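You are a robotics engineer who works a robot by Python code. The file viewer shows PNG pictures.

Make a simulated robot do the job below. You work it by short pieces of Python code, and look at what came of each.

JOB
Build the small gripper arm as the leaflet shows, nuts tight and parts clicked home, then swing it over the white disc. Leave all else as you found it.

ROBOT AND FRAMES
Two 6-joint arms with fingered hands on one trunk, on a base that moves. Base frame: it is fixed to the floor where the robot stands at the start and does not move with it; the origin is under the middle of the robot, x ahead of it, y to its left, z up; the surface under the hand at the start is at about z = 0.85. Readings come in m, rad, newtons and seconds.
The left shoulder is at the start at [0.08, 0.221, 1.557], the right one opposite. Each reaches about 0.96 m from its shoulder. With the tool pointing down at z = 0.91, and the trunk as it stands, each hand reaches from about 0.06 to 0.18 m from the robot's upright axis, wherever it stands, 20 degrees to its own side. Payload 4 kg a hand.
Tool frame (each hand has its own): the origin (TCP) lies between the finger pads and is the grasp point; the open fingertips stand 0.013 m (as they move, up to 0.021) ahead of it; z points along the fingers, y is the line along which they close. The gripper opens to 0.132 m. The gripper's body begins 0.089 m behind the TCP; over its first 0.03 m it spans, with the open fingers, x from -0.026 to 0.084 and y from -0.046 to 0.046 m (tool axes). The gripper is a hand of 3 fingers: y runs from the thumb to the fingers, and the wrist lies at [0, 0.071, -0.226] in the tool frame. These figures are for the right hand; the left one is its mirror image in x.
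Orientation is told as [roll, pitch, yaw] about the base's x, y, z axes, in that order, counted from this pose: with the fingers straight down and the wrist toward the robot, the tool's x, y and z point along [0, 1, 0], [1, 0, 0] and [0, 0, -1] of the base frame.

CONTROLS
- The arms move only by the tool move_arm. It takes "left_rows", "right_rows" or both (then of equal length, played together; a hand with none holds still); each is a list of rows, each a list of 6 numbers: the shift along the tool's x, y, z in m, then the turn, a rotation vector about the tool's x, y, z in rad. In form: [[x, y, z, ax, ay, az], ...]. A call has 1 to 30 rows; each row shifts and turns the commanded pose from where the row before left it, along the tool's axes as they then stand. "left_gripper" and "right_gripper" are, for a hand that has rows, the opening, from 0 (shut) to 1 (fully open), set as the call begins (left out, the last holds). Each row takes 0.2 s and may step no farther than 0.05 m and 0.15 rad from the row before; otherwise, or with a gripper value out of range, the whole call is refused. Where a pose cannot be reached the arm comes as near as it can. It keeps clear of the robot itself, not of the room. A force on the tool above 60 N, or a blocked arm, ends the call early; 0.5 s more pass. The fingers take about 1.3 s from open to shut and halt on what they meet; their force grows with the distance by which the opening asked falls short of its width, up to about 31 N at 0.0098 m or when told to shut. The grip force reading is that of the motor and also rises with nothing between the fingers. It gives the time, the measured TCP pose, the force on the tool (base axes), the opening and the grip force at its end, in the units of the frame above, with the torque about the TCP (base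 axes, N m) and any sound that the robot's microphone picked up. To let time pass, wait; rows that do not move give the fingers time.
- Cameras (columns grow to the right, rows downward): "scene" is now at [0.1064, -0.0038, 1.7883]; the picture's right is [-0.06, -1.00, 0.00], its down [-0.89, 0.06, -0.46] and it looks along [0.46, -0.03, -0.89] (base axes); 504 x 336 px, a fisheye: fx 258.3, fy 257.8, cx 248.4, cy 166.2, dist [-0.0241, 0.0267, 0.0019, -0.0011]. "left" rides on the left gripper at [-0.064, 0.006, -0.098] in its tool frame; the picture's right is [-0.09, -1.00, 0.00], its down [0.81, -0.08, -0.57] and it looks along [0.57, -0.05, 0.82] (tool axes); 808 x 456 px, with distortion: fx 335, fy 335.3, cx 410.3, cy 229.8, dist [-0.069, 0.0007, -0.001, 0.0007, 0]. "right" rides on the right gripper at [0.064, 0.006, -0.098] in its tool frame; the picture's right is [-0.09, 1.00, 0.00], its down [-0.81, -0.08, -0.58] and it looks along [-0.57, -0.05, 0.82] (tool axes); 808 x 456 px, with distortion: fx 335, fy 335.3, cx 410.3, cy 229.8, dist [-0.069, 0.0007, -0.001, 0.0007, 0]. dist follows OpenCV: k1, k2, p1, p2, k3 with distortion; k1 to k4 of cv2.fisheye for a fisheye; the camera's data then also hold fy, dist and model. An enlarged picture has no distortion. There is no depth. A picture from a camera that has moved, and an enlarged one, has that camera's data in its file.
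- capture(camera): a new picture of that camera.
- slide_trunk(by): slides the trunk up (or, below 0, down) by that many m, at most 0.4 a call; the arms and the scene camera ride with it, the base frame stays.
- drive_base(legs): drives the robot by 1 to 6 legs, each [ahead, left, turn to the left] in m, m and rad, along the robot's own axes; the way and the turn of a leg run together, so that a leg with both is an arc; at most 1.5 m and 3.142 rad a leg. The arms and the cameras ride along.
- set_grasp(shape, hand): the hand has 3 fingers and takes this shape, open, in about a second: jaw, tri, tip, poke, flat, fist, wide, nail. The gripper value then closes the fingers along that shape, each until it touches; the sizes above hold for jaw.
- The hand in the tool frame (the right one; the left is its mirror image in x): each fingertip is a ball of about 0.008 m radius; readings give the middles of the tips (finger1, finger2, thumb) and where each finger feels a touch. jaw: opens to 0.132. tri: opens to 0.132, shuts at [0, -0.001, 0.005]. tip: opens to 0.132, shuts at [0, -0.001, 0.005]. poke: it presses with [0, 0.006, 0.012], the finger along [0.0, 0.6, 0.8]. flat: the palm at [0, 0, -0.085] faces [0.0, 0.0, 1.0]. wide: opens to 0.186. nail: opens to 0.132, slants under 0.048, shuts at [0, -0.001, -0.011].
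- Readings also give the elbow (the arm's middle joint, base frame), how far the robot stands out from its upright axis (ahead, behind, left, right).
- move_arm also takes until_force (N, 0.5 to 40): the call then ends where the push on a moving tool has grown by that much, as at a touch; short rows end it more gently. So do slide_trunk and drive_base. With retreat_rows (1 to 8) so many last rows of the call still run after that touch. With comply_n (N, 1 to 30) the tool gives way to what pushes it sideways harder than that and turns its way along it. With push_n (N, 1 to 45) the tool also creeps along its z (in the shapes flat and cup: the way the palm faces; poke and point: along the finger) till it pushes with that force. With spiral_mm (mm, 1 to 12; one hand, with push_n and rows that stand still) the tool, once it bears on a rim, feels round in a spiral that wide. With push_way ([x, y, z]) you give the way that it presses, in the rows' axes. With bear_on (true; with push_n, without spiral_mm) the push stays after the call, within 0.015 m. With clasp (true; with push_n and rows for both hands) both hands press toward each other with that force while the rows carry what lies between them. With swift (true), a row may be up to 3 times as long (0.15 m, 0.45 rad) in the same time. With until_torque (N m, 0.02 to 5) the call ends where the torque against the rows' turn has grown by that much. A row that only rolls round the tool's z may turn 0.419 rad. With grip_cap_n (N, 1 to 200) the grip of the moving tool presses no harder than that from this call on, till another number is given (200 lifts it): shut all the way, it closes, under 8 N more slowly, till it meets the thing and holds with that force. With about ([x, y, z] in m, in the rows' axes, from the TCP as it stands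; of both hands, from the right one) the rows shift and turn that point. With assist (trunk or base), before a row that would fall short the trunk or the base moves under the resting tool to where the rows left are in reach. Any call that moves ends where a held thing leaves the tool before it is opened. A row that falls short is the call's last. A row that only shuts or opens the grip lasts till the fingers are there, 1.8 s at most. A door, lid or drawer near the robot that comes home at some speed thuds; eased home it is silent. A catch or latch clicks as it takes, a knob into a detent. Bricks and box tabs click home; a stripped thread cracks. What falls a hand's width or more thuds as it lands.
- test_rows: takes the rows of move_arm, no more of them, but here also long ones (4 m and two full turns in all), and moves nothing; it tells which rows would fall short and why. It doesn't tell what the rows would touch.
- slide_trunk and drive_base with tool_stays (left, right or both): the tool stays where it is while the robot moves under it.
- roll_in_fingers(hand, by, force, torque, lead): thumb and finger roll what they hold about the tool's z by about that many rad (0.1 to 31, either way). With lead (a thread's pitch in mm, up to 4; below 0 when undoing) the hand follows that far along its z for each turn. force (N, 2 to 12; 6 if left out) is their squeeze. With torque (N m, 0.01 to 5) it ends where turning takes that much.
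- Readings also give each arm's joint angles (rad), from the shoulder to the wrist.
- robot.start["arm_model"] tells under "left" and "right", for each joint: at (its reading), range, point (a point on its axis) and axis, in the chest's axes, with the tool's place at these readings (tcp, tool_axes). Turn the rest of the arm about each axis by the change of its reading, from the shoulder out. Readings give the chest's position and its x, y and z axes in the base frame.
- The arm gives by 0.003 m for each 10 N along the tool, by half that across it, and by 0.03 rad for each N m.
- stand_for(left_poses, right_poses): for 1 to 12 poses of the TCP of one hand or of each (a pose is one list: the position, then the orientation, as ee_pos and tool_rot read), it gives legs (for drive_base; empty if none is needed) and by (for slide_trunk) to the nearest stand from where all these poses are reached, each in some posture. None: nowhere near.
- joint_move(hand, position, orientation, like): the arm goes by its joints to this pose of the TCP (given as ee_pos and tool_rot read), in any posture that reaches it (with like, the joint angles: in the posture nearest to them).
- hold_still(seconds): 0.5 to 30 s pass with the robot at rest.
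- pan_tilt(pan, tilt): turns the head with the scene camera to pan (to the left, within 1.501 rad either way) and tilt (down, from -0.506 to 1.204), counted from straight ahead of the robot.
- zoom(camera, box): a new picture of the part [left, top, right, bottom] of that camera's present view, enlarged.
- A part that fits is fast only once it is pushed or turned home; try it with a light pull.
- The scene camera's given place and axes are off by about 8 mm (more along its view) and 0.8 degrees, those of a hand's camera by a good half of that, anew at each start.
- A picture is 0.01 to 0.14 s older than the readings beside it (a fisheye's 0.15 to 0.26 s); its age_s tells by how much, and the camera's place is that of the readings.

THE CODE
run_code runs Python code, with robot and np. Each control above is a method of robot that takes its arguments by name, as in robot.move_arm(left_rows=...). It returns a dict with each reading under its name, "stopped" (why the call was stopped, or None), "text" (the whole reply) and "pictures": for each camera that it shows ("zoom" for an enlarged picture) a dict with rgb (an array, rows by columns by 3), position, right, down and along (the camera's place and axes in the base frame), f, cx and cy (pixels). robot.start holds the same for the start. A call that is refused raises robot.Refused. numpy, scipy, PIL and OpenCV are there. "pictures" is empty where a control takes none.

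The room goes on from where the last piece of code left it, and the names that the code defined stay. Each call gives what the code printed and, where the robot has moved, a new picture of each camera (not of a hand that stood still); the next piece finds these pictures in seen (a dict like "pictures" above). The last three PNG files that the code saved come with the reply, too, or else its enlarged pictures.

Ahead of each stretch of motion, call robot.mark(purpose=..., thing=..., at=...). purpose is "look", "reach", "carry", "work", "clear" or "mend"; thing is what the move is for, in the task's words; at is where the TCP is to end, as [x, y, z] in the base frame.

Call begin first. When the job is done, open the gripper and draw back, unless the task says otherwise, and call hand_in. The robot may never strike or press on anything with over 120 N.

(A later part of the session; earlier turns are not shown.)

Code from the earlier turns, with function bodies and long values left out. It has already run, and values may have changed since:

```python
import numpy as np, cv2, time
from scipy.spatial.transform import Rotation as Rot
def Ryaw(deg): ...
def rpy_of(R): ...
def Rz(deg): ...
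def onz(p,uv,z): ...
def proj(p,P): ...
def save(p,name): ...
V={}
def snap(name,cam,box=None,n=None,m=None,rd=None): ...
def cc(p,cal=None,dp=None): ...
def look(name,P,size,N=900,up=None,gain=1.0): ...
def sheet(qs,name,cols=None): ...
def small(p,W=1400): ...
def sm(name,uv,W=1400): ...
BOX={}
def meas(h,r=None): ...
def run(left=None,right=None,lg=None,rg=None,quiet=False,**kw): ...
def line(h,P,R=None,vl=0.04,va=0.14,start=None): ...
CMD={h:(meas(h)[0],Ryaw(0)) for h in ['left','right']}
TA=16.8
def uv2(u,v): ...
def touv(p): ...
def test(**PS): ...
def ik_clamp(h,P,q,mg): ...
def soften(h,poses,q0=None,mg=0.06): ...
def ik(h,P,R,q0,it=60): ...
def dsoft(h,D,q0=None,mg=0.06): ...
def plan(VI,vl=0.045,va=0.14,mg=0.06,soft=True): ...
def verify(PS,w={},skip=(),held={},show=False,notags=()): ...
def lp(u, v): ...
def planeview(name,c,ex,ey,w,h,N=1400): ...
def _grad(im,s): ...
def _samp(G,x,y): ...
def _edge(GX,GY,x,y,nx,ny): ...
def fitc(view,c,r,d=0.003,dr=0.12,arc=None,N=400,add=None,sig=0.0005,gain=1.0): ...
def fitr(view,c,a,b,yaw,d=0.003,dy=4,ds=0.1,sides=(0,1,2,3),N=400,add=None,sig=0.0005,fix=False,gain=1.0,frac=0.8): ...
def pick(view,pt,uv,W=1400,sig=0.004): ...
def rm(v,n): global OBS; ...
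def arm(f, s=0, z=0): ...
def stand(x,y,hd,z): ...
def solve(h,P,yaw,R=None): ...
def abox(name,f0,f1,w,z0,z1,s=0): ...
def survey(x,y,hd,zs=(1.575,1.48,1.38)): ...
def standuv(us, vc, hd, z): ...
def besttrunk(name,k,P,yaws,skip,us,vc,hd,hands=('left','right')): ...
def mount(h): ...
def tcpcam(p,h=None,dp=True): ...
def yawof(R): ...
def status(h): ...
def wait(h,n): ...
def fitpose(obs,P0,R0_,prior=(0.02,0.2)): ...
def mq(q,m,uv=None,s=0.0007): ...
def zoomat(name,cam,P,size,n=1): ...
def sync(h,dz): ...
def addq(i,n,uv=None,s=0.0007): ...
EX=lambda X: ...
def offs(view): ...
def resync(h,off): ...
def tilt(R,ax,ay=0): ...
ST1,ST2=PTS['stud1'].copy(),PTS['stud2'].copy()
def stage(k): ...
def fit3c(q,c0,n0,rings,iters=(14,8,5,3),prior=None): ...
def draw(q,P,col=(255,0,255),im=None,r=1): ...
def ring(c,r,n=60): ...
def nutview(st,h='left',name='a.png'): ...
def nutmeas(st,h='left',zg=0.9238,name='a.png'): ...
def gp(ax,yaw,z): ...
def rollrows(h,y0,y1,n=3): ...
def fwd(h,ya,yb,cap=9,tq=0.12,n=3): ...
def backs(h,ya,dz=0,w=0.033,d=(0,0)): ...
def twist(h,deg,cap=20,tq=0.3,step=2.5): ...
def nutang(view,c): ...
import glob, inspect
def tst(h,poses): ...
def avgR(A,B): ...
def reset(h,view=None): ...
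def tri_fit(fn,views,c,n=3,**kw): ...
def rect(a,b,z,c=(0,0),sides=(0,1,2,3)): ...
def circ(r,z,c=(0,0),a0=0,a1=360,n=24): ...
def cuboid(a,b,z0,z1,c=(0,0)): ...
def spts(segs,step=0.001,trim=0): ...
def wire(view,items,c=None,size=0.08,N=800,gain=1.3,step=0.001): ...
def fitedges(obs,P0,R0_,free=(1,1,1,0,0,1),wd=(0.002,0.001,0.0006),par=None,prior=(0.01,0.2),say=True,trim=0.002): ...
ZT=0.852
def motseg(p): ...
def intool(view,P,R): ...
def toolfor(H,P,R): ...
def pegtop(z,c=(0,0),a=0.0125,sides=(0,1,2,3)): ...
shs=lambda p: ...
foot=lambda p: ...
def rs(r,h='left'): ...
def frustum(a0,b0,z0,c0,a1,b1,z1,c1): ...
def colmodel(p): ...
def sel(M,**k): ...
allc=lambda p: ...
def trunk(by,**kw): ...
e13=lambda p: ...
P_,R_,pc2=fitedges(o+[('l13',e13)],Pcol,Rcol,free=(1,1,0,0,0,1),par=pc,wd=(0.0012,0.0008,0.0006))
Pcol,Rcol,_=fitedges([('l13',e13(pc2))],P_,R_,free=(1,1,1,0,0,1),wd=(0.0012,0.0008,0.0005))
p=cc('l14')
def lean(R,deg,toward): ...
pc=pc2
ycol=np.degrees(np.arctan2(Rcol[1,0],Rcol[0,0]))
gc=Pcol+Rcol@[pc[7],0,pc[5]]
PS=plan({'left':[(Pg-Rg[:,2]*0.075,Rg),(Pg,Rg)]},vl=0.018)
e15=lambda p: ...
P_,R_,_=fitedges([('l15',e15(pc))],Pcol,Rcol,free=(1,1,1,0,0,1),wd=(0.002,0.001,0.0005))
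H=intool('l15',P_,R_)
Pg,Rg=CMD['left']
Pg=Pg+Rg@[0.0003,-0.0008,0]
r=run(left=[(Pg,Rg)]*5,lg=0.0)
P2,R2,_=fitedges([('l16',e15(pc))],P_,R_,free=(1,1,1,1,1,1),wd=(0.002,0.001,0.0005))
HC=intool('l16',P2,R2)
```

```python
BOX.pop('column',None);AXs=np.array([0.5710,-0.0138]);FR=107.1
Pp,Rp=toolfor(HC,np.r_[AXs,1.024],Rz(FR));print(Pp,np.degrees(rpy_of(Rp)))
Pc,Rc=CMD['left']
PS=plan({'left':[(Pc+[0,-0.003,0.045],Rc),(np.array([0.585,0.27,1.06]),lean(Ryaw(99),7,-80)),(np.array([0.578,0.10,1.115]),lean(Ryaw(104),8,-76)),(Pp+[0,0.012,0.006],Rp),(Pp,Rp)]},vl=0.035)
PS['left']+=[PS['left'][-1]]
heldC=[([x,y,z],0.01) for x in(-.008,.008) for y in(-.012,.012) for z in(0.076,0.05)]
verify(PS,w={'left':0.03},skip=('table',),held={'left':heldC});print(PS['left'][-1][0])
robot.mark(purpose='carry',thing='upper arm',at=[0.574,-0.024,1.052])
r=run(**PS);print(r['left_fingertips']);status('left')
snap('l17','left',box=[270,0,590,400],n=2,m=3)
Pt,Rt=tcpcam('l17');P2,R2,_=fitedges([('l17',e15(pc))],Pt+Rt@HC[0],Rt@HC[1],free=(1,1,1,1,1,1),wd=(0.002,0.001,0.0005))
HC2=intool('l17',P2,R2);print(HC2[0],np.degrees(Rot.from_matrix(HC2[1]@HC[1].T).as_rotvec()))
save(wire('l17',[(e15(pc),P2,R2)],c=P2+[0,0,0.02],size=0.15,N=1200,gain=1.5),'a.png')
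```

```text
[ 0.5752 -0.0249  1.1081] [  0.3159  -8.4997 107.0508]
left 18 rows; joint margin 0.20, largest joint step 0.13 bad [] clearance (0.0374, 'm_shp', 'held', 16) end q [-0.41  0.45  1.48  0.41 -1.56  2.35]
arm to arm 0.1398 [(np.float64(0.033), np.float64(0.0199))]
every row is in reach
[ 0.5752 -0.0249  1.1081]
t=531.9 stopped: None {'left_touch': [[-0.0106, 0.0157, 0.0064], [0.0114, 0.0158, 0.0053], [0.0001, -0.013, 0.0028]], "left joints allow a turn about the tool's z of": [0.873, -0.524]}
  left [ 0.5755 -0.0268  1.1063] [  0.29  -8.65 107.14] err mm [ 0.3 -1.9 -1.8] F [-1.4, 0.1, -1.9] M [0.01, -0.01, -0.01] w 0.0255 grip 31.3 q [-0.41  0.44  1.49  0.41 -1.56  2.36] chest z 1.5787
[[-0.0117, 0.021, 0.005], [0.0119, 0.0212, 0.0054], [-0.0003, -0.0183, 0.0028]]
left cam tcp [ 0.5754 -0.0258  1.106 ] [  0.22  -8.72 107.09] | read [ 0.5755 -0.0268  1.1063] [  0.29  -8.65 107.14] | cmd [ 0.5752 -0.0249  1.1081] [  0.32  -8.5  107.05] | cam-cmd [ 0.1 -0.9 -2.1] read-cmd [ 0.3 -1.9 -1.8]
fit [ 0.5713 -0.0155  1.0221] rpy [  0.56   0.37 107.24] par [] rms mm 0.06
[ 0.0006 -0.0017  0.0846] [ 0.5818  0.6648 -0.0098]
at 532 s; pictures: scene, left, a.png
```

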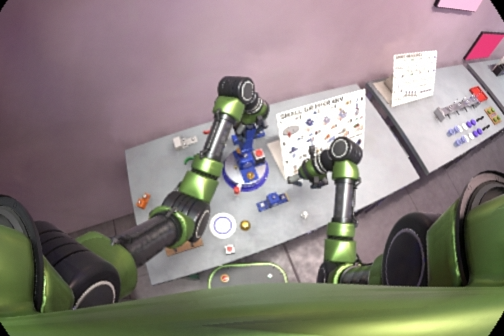

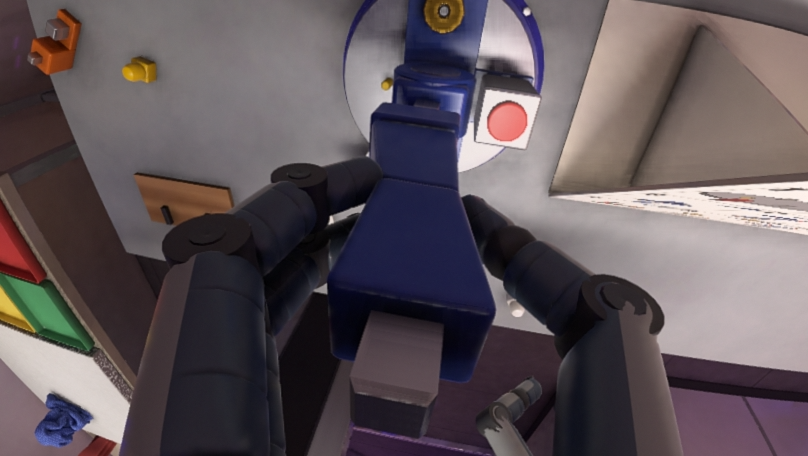

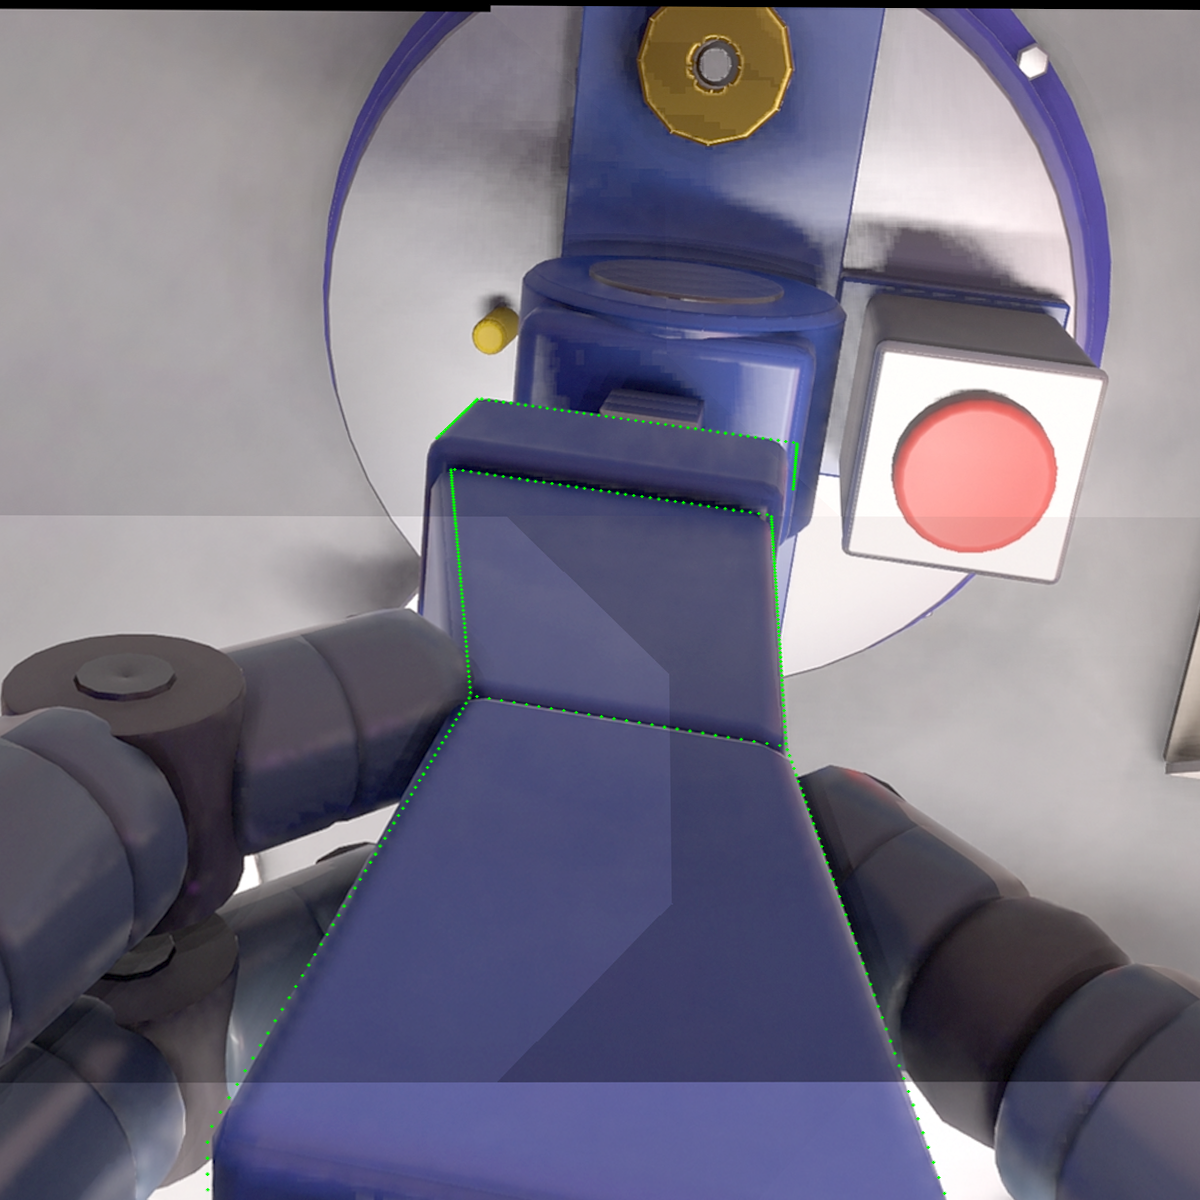

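```python
def footseg(p):
    A,B,h=p[0],0.0355,0.0218
    return [((A/2,-B/2+.003,h-.002),(A/2,B/2-.012,h-.002)),((-A/2,-B/2+.0025,.003),(-A/2,-B/2+.0025,h-.002)),((-A/2+.003,-B/2,.0015),(A/2-.003,-B/2,.0015)),((A/2-.0003,-B/2+.0017,.003),(A/2-.0003,-B/2+.0017,h-.003))]
P3,R3,p3=fitedges([('l17',footseg)],P2+[0,0.0005,0],R2,free=(1,1,0,0,0,1),par=[0.043],wd=(0.0012,0.0006,0.0004),trim=0.0005)
def pegfoot(side,a=0.016,h=0.008):
    A=rect(a,a,0,sides=(side,))[0];return [A]+[((c[0],c[1],0.0005),(c[0],c[1],h)) for c in A]
Pf,Rf,_=fitedges([('l17',pegfoot(3))],np.r_[AXs,0.9675],Rz(FR),free=(1,1,0,0,0,0),wd=(0.002,0.001,0.0005),trim=0.001)
qn=fitc('l17',ST1,0.003,d=0.002);qm=fitr('l17',np.r_[0.5865,-0.0673,0.9575],0.0365,0.0365,FR,d=0.002,ds=0.05)
print('from stud',qn['c']+Rz(FR)@[-0.0008,0.0604,0],'from motor',qm['c']+Rz(FR)@[0.056,0,0],qm['a'],qm['b'],qm['yaw'])
save(wire('l17',[(footseg(p3),P3,R3),(pegfoot(3),Pf,Rf,(255,0,255))],c=P2+[0,0,0.005],size=0.07,N=1000,gain=1.7),'a.png')
```

```text
fit [ 0.5723 -0.0146  1.0221] rpy [  0.56   0.37 109.57] par [44.07] rms mm 0.04
fit [ 0.5712 -0.0137  0.9675] rpy [  0.    0.  107.1] par [] rms mm 0.02
from stud [ 0.5712 -0.0136  0.9174] from motor [ 0.571  -0.0136  0.9575] 0.03714022327560788 0.037112119475066464 107.29988245612255
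at 532 s; pictures: a.png
```

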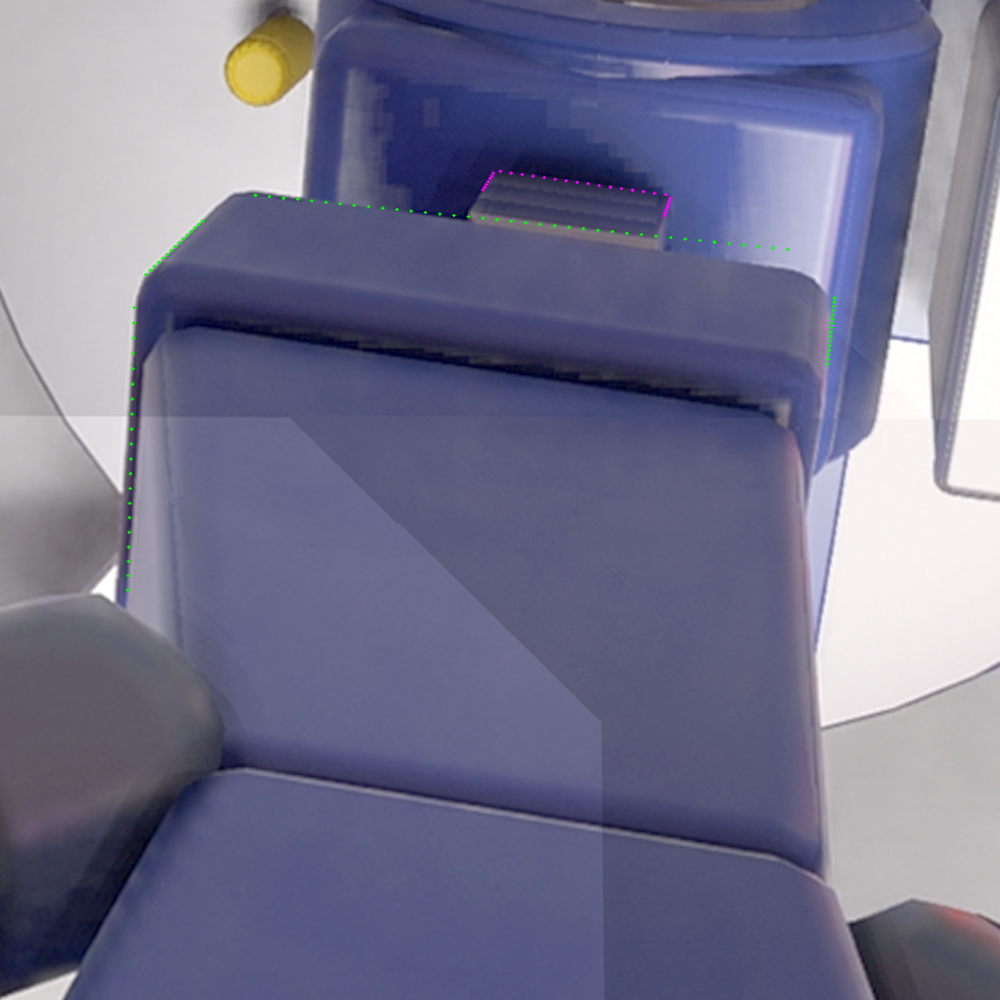

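```python
HC=intool('l17',P2+Rz(FR)@[0.0009,0,0],R2)
def aim(h,view,H,P,R):
    """commanded pose that brings the held part to P,R, both as seen in `view`"""
    Pt,Rt=tcpcam(view);Pw,Rw=toolfor(H,P,R);Pc,Rc=CMD[h];return Pc+(Pw-Pt),Rw@Rt.T@Rc
tg=np.array([0.5712,-0.0137,0.9675])
ps=[aim('left','l17',HC,tg+[0,0,d],Rz(107.2)) for d in (0.048,0.039,0.030,0.024,0.020,0.017,0.014,0.011,0.008,0.005,0.003,0.0015,0,-0.0015,-0.003,-0.0045)]
r=run(left=ps[:3],quiet=True)
r=run(left=ps[3:],until_force=7);rs(r);print(r['left_fingertips'])
P,R=status('left');print('foot',P+R@HC[0],meas('left')[0]+R@HC[0])
```

```text
t=534.6 stopped: stopped in row 5 (left hand): the force on the tool changed by as much as was asked; the commanded pose now lies on the row's line, as far along as the tool got {'left_touch': [[-0.0104, 0.0147, 0.0049], [0.0119, 0.0152, 0.0043], [0.0002, -0.0139, 0.0035]], "left joints allow a turn about the tool's z of": [1.047, -0.524], 'stopped in row 5 (left hand)': "the force on the tool changed by as much as was asked; the commanded pose now lies on the row's line, as far along as the tool got"}
  left [ 0.5748 -0.0273  1.0715] [ -0.23  -9.11 107.14] err mm [-0.  -2.5 22.6] F [0.5, -1.4, 1.1] M [-0.04, 0.0, -0.01] w 0.0256 grip 30.9 q [-0.42  0.42  1.43  0.4  -1.47  2.32] chest z 1.5787
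t 534.6 z [0.5748, -0.0273, 1.0715] F [0.5, -1.4, 1.1] mean None M [-0.04, 0.0, -0.01] heard None stopped in row 5 (left hand): the force on the tool changed 
[[-0.0127, 0.0192, 0.0051], [0.0117, 0.02, 0.0041], [0.0002, -0.0187, 0.0041]]
left cam tcp [ 0.5755 -0.0245  1.0704] [ -0.39  -9.12 106.99] | read [ 0.5748 -0.0273  1.0715] [ -0.23  -9.11 107.14] | cmd [ 0.5748 -0.0248  1.0489] [ -0.25  -8.87 107.1 ] | cam-cmd [ 0.7  0.2 21.4] read-cmd [-0.  -2.5 22.6]
foot [ 0.5718 -0.0125  0.9866] [ 0.5711 -0.0152  0.9877]
at 535 s; pictures: scene, left
```

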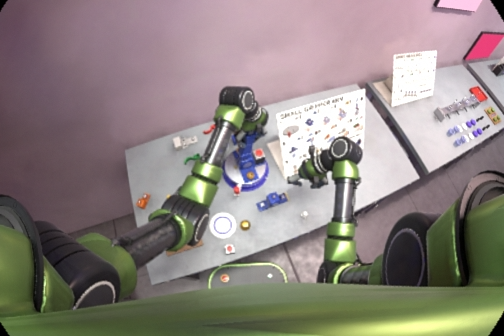

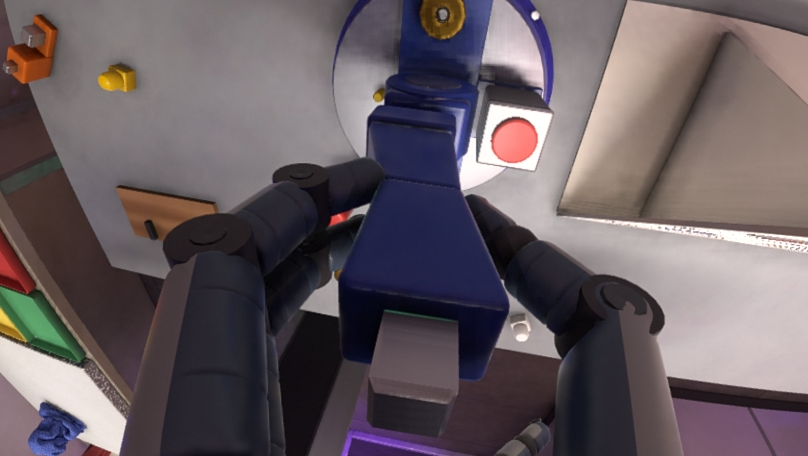

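```python
snap('l18','left',box=[270,0,590,400],n=2,m=3)
Pt,Rt=tcpcam('l18');R0g=Rt@HC[1];wz=np.array([pc[7],0,pc[5]]);wp=Pt+Rt@HC[0]+R0g@wz
R0g=R0g@Rot.from_euler('y',-2.5,degrees=True).as_matrix()
P2,R2,_=fitedges([('l18',e15(pc))],wp-R0g@wz+Rz(FR)@[-0.001,0,0],R0g,free=(1,1,1,1,1,1),wd=(0.002,0.001,0.0005))
qn=fitc('l18',ST1,0.003,d=0.002);qm=fitr('l18',np.r_[0.5865,-0.0673,0.9575],0.0365,0.0365,FR,d=0.002,ds=0.05)
print('axis from stud',qn['c']+Rz(FR)@[-0.0008,0.0604,0],'from motor',qm['c']+Rz(FR)@[0.056,0,0],qm['a'],qm['b'],qm['yaw'])
save(wire('l18',[(e15(pc),P2,R2)],c=P2+[0,0,0.02],size=0.13,N=1100,gain=1.6),'a.png')
zoomat('t2','scene',np.r_[AXs,0.99],0.12);save(look('t2',np.r_[AXs,0.99],0.13,800,up=[0,0,1],gain=1.3),'b.png')
p=robot.capture(camera='right')['pictures']['right'];q=dict(p);q['cam']='right';print(proj(cc(q),np.r_[AXs,0.985]))
```

```text
fit [ 0.57   -0.0115  0.9872] rpy [  1.06  -2.3  107.17] par [] rms mm 0.07
axis from stud [ 0.572  -0.0131  0.9174] from motor [ 0.5716 -0.0128  0.9575] 0.03702428033697446 0.037012521138261076 107.1070901991907
[111.943   36.1465]
at 535 s; pictures: a.png, b.png
```

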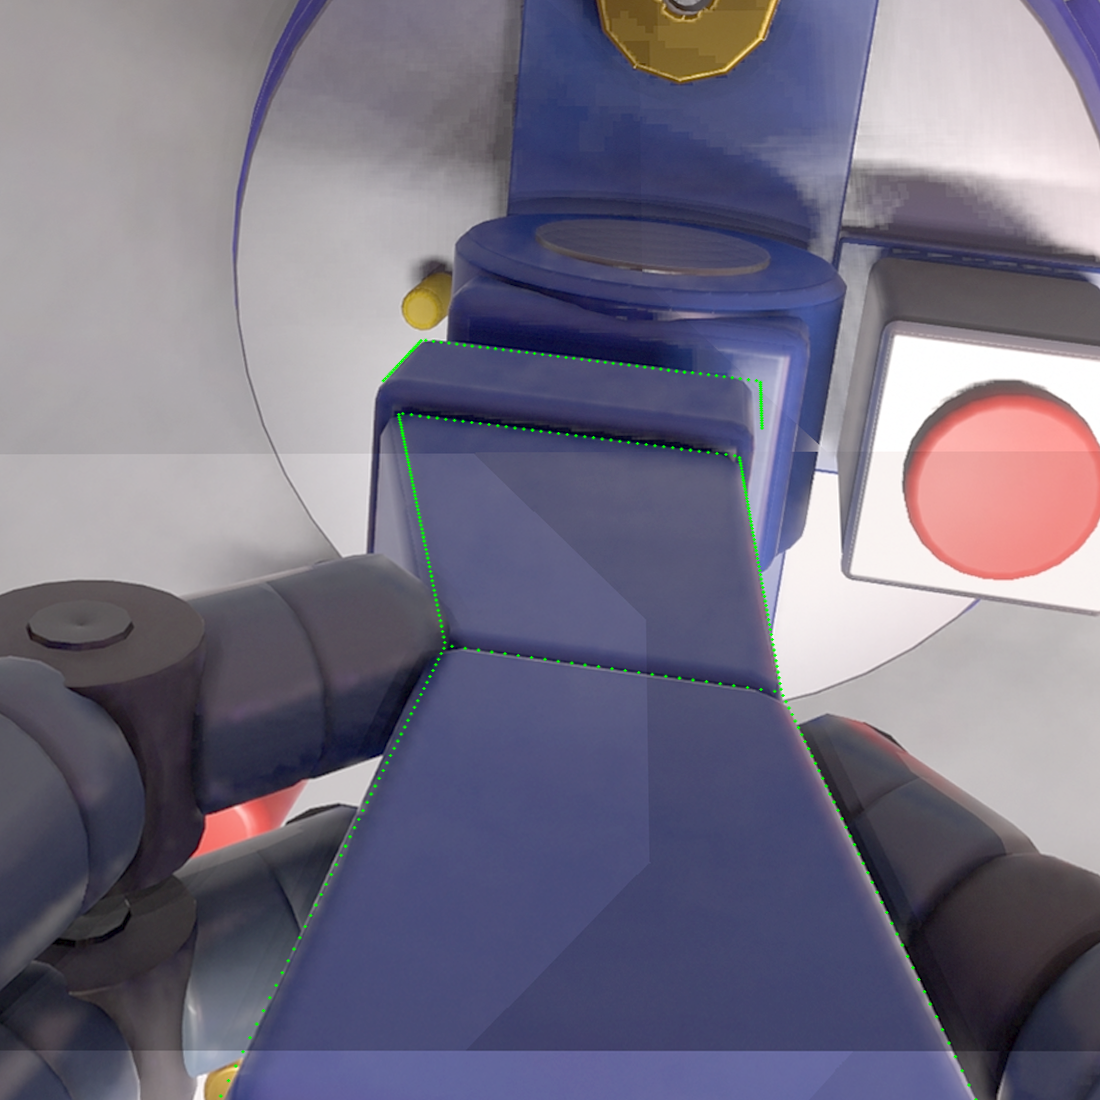

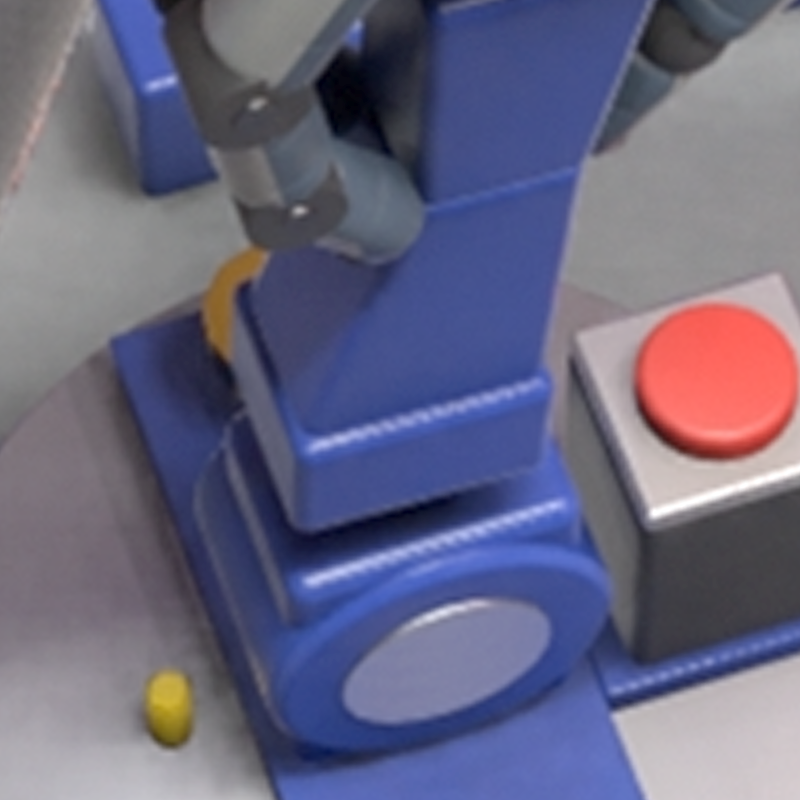

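```python
snap('r9','right',box=[20,0,230,120],n=2,m=2)
save(small(V['r9'],1300),'a.png')
allc=lambda p:sum(colmodel(p).values(),[])
shb=cuboid(0.05,0.038,0.94,0.9675)+cuboid(0.016,0.016,0.9675,0.9835)
save(wire('r9',[(cuboid(pc[0],pc[1],0,pc[2]),P2,R2),(shb,np.r_[0.5718,-0.0129,0],Rz(FR),(255,0,255))],c=np.r_[AXs,0.985],size=0.09,N=1000,gain=1.5,step=0.0015),'b.png')
```

```text
at 535 s; pictures: a.png, b.png
```

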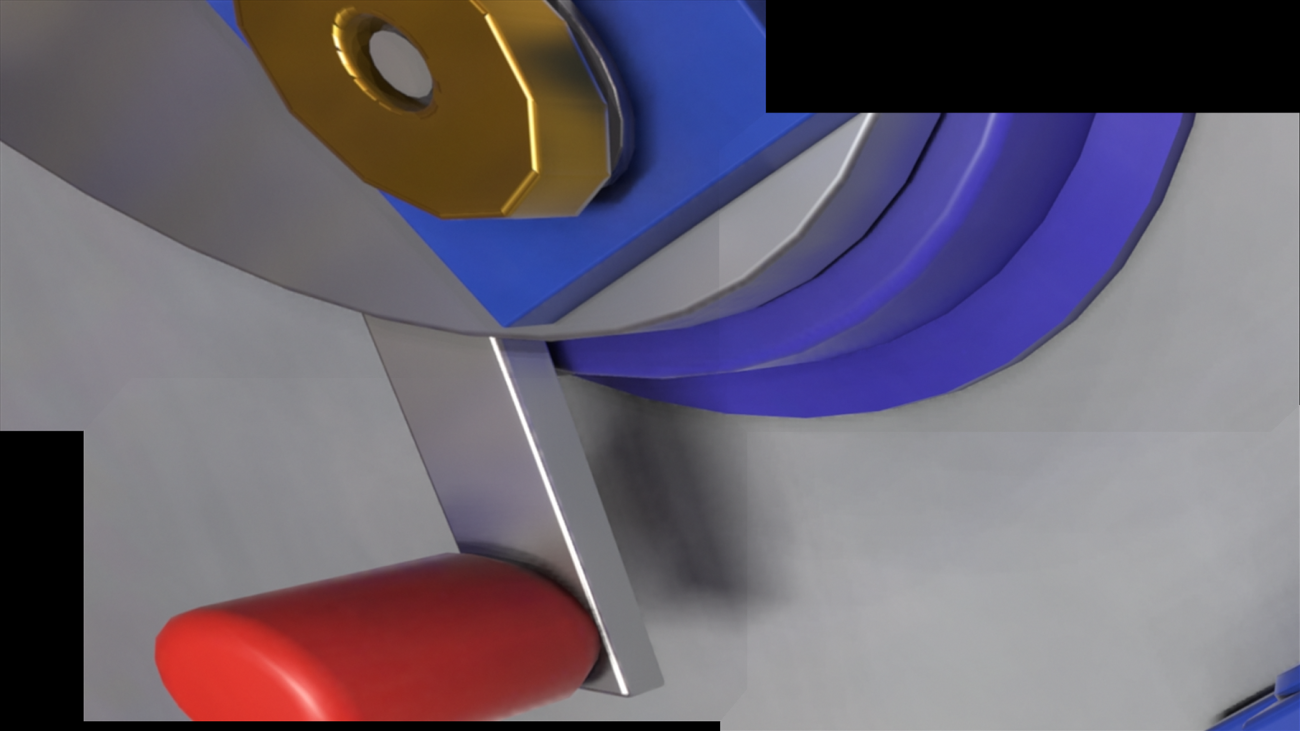

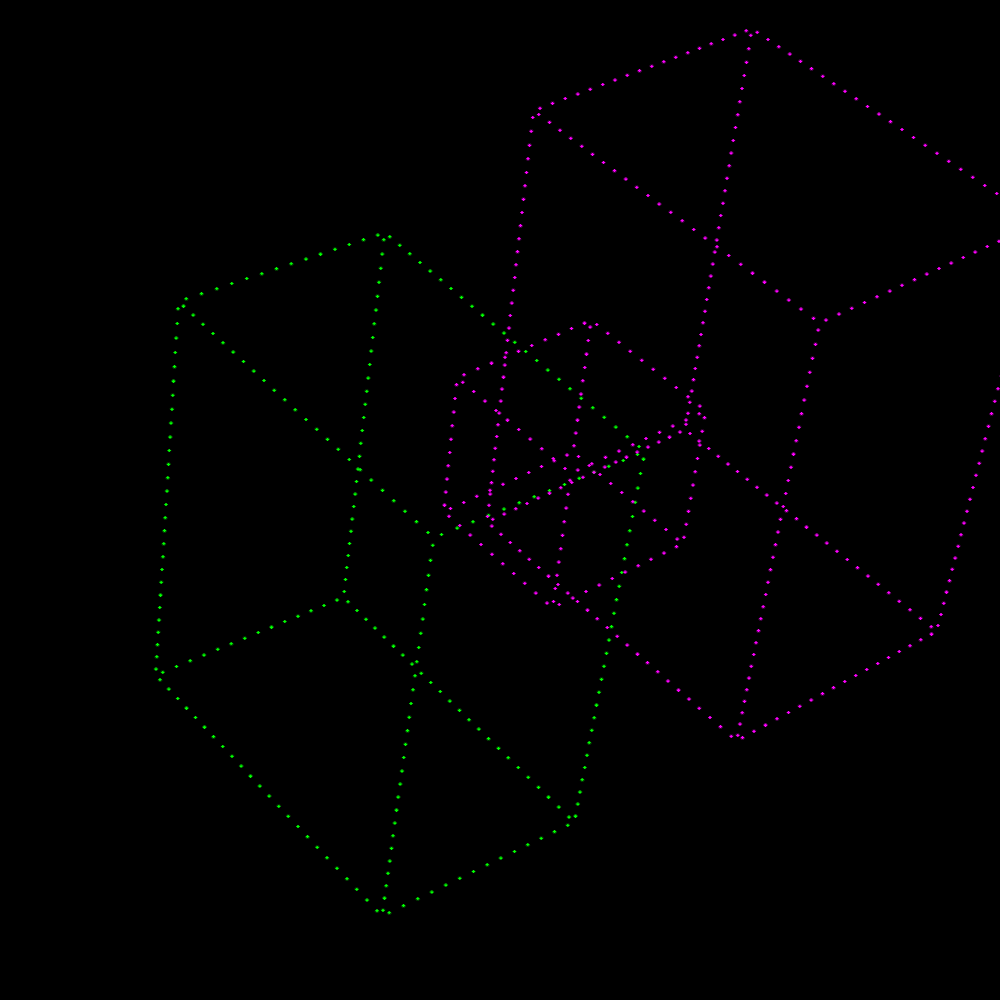

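```python
qm2=fitr('t2',np.r_[0.5865,-0.0673,0.9575],0.0385,0.0385,FR,d=0.003,ds=0.05);print(qm2['c'],qm2['a'],qm2['b'],qm2['yaw'])
ftb=cuboid(pc[0],pc[1],0,pc[2]);shb=cuboid(0.05,0.038,0.94,0.9675)+cuboid(0.016,0.016,0.9675,0.9835)+rect(0.039,0.039,0.957,(-0.056,0))
sheet([wire('t2',[(ftb+sel(colmodel(pc),waist=[0,1],lv=[0,1,2]),P2,R2),(shb,np.r_[0.5718,-0.0129,0],Rz(FR),(255,0,255))],c=np.r_[AXs,0.995],size=0.11,N=900,gain=1.4,step=0.0015),
wire('l18',[(ftb,P2,R2),(shb,np.r_[0.5718,-0.0129,0],Rz(FR),(255,0,255))],c=np.r_[AXs,0.985],size=0.09,N=900,gain=1.7,step=0.0015)],'a.png')
zoomat('t3','scene',lp(0.31,0.045)+[0,0,0],0.1)
save(small(V['t3'],900),'b.png')
```

```text
[ 0.5884 -0.0678  0.9575] 0.03730151851929111 0.037776734226440636 107.0897955480065
at 535 s; pictures: a.png, b.png
```

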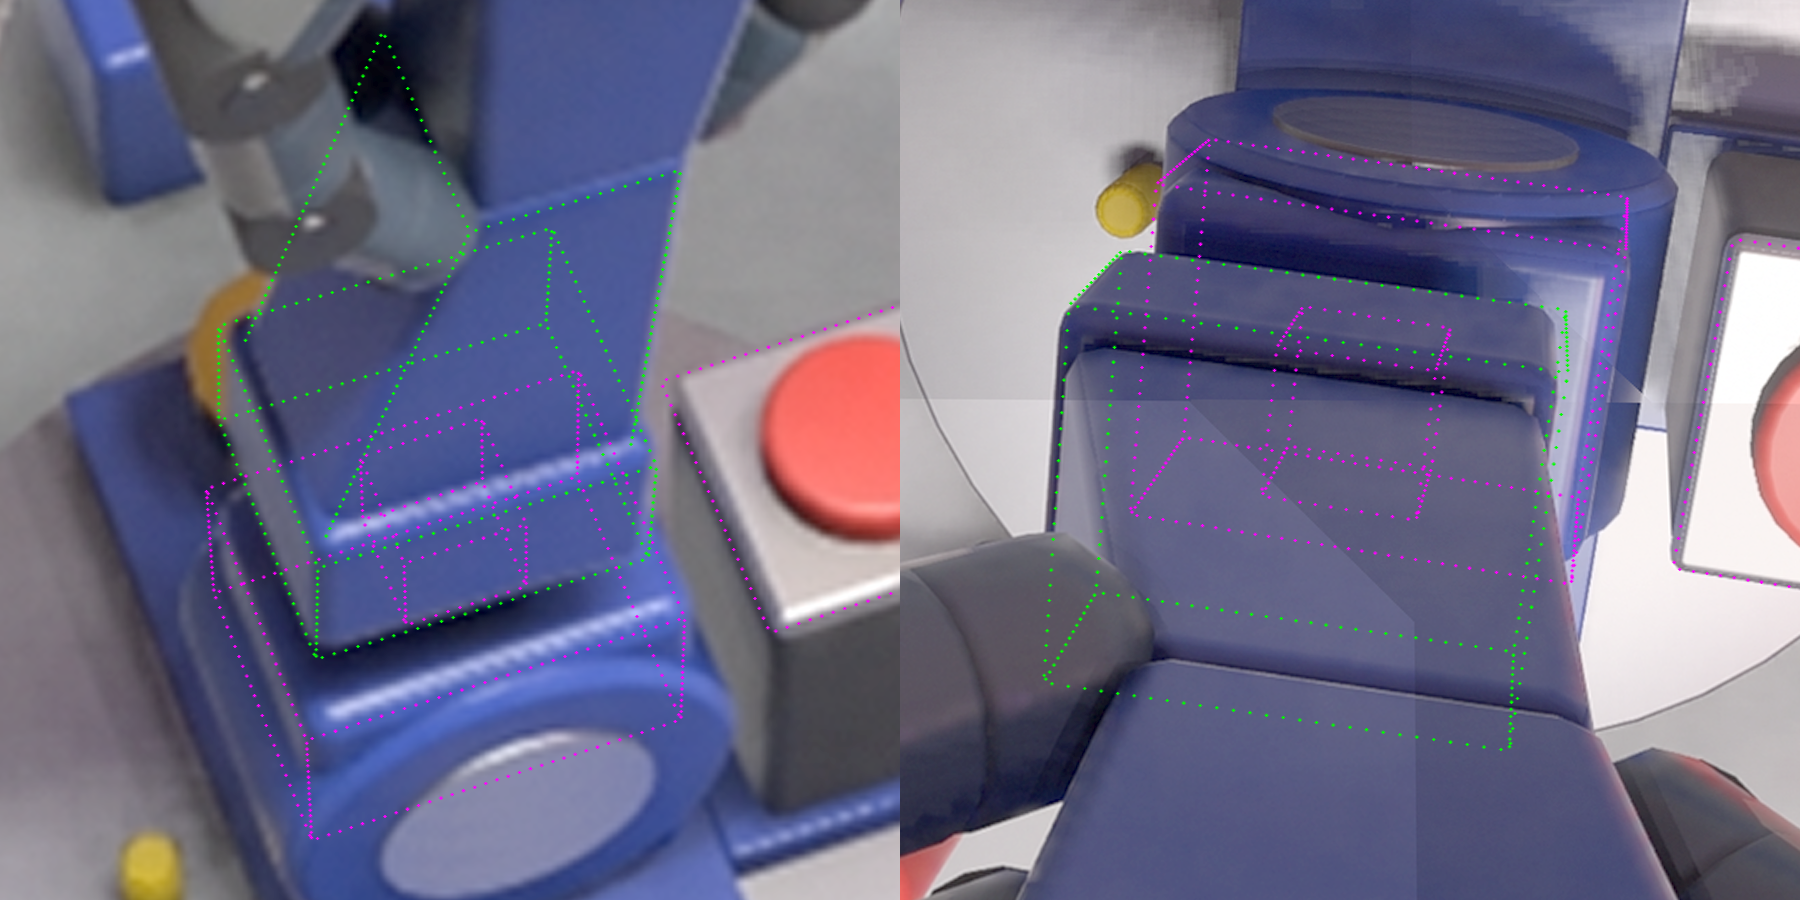

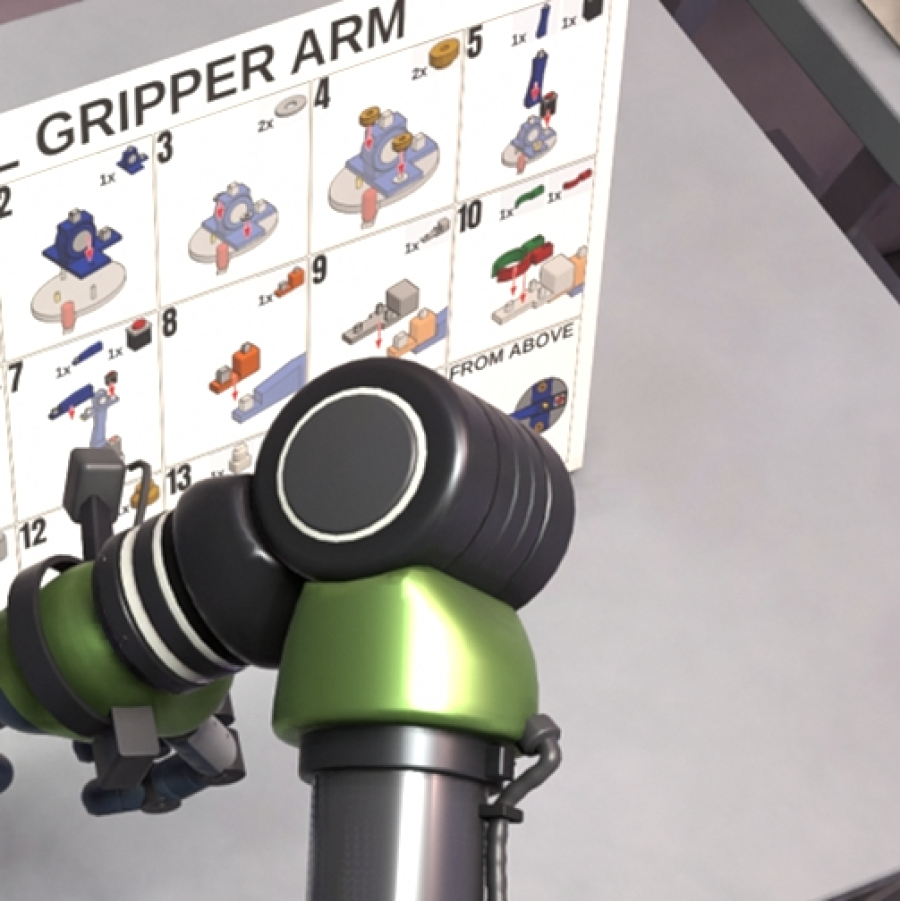

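```python
reset('left','l18');Pc,Rc=CMD['left'];CMD['left']=(Pc-[0,0,0.0008],Rc);Pc=CMD['left'][0]
robot.mark(purpose='mend',thing='upper arm',at=[0.575,-0.025,1.052])
r=run(left=[(Pc+[0,0,0.003],Rc),(Pc+[0,0,0.0055],Rc),(Pc+[0,0,0.0055],Rc),(Pc+[0,0,0.0055],Rc)],quiet=True);rs(r);print(r['left_fingertips'])
def colfit(name,Pg,Rg):
    snap(name,'left',box=[300,0,570,380],n=1,m=3)
    P2,R2,_=fitedges([(name,e15(pc))],Pg,Rg,free=(1,1,1,1,1,1),wd=(0.002,0.001,0.0005))
    qn=fitc(name,ST1,0.003,d=0.002);qm=fitr(name,np.r_[0.5875,-0.0668,0.9575],0.037,0.037,FR,d=0.002,ds=0.03)
    a1=qn['c']+Rz(FR)@[-0.0008,0.0604,0];a2=qm['c']+Rz(FR)@[0.056,0,0];ax=(a1+a2)/2
    print('axis',a1[:2],a2[:2],'foot in model axes mm',(Rz(-FR)@(P2+Rz(FR)@[0.0009,0,0]-ax)*1000)[:2].round(2),'z',P2[2].round(4));return P2,R2,ax
P4,R4,ax=colfit('l19',P2+[0,0,0.0045],R2)
H4=intool('l19',P4,R4);print(H4[0],intool('l18',P2,R2)[0],HC2[0])
save(wire('l19',[(e15(pc),P4,R4)],c=P4+[0,0,0.02],size=0.13,N=1000,gain=1.6),'a.png')
```

```text
t 535.4 z [0.5745, -0.0252, 1.0757] F [-0.2, 0.1, -1.1] mean [0.21, 0.38, -1.49] M [0.0, -0.04, -0.01] heard None 
[[-0.0127, 0.0192, 0.0051], [0.0117, 0.02, 0.0041], [0.0002, -0.0187, 0.0041]]
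fit [ 0.5686 -0.0115  0.9928] rpy [  0.8   -2.36 107.33] par [] rms mm 0.07
axis [ 0.5712 -0.0138] [ 0.5709 -0.014 ] foot in model axes mm [3.97 1.59] z 0.9928
[0.0016 0.0007 0.0845] [0.002  0.0007 0.0843] [ 0.0006 -0.0017  0.0846]
at 535 s; pictures: scene, left, a.png
```

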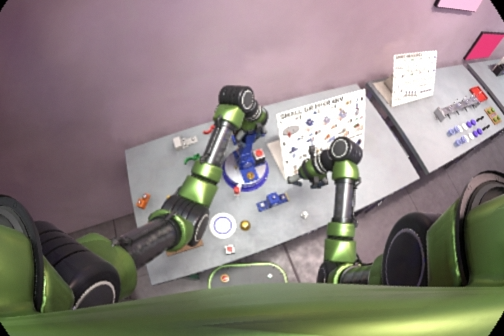

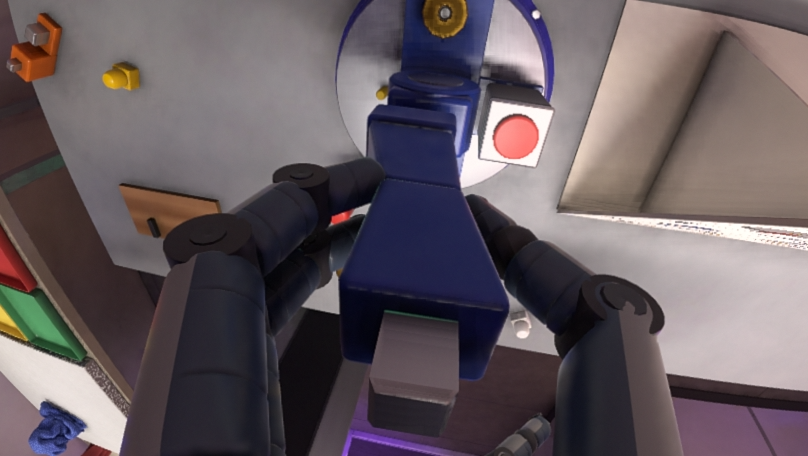

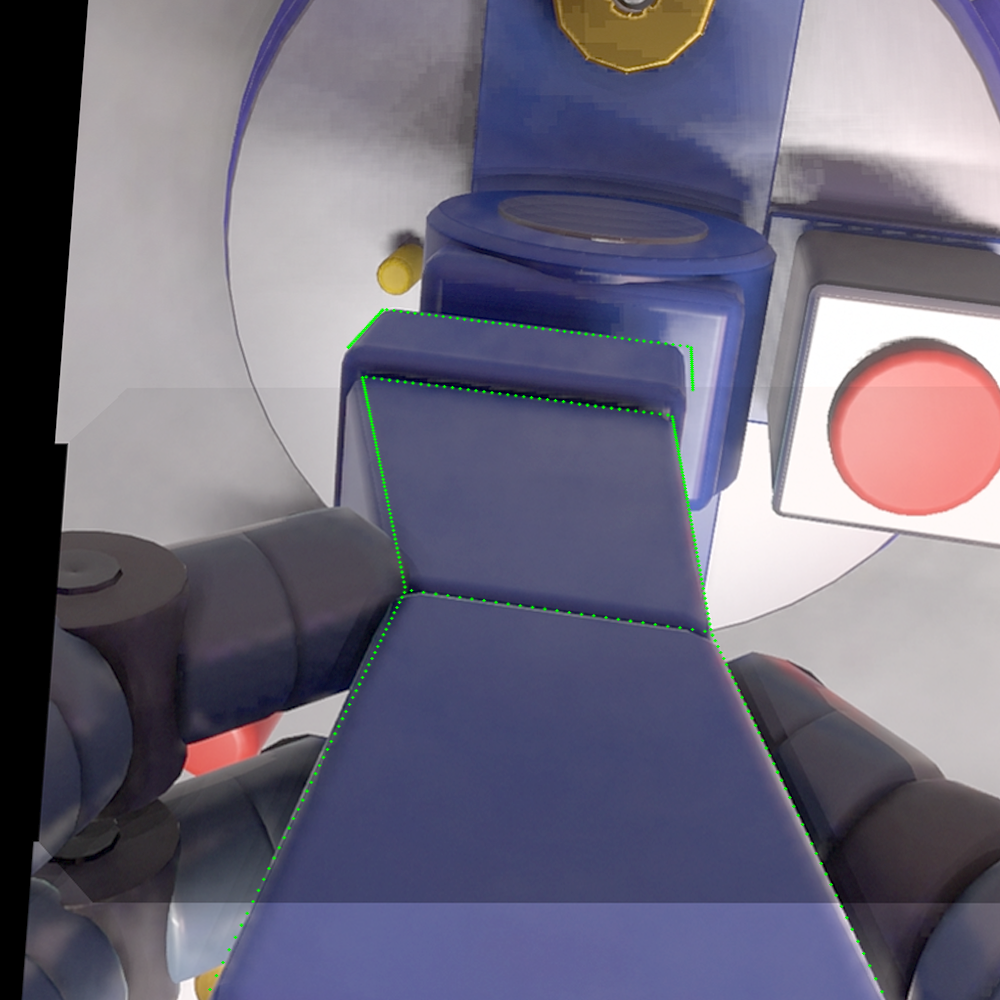

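```python
HC=intool('l19',P4+Rz(FR)@[0.0009,0,0],R4)
tg=np.r_[ax[:2],0.9895]+Rz(FR)@[0,0.0005,0]
pz=aim('left','l19',HC,tg,Rz(107.2))
r=run(left=line('left',pz[0],pz[1],vl=0.003,va=0.02)+[pz],quiet=True);rs(r)
P4,R4,ax=colfit('l20',tg-Rz(FR)@[0.0009,0,0],Rz(107.2))
save(wire('l20',[(e15(pc),P4,R4),(shb,np.r_[ax[:2],0],Rz(FR),(255,0,255))],c=P4+[0,0,0.005],size=0.09,N=1000,gain=1.6),'a.png')
```

```text
t 536.6 z [0.5747, -0.0252, 1.0738] F [-0.4, -0.5, -1.9] mean None M [0.01, 0.03, -0.02] heard None 
fit [ 0.5718 -0.0149  0.9899] rpy [ -0.01  -0.12 107.16] par [] rms mm 0.07
axis [ 0.5717 -0.0144] [ 0.5713 -0.0145] foot in model axes mm [ 0.46 -0.09] z 0.9899
at 537 s; pictures: scene, a.png
```

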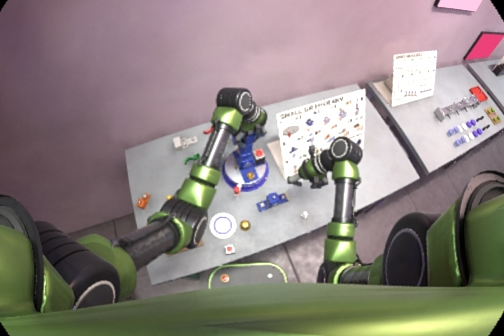

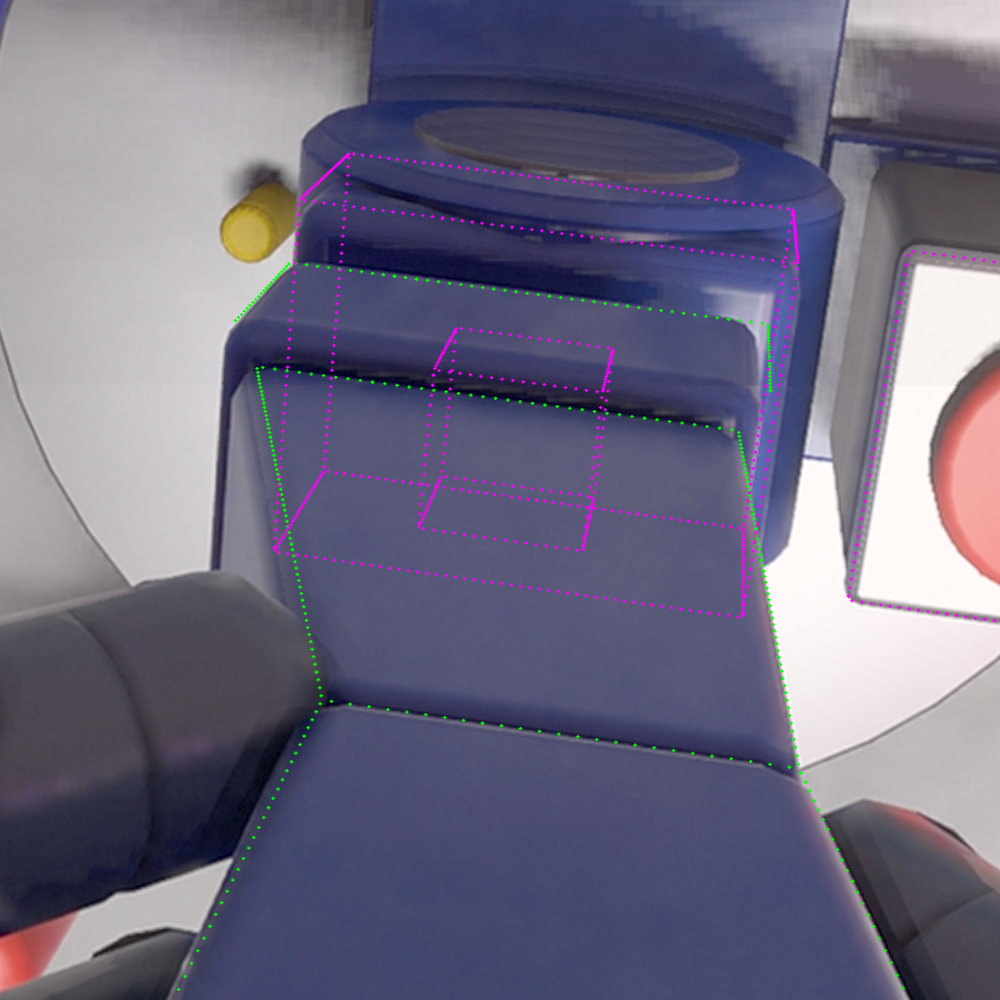

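```python
Pc,Rc=CMD['left'];Pa=Pc+Rz(FR)@[-0.0005,0.0005,0];z0=0.9899
ps=[(Pa+[0,0,z-z0],Rc) for z in (0.9885,0.9873,0.9862,0.9851,0.984,0.9829,0.9818,0.9805,0.979,0.977)]
r=run(left=ps,until_force=3,quiet=True);rs(r);print(r['left_fingertips'])
P5,R5,ax=colfit('l21',P4+[0,0,r['left_ee_pos'][2]-1.0738],R4)
```

```text
t 539.0 z [0.5759, -0.0258, 1.0604] F [-0.2, 0.6, -1.7] mean None M [0.0, 0.0, 0.01] heard None 
[[-0.0127, 0.0192, 0.0051], [0.0117, 0.02, 0.0041], [0.0002, -0.0187, 0.0041]]
fit [ 0.5719 -0.0152  0.9763] rpy [ -0.09  -0.14 107.11] par [] rms mm 0.08
axis [ 0.5719 -0.0143] [ 0.5717 -0.014 ] foot in model axes mm [-0.13  0.17] z 0.9763
at 539 s; pictures: scene, left, 806_zoom.png, 807_zoom.png, 808_zoom.png
```

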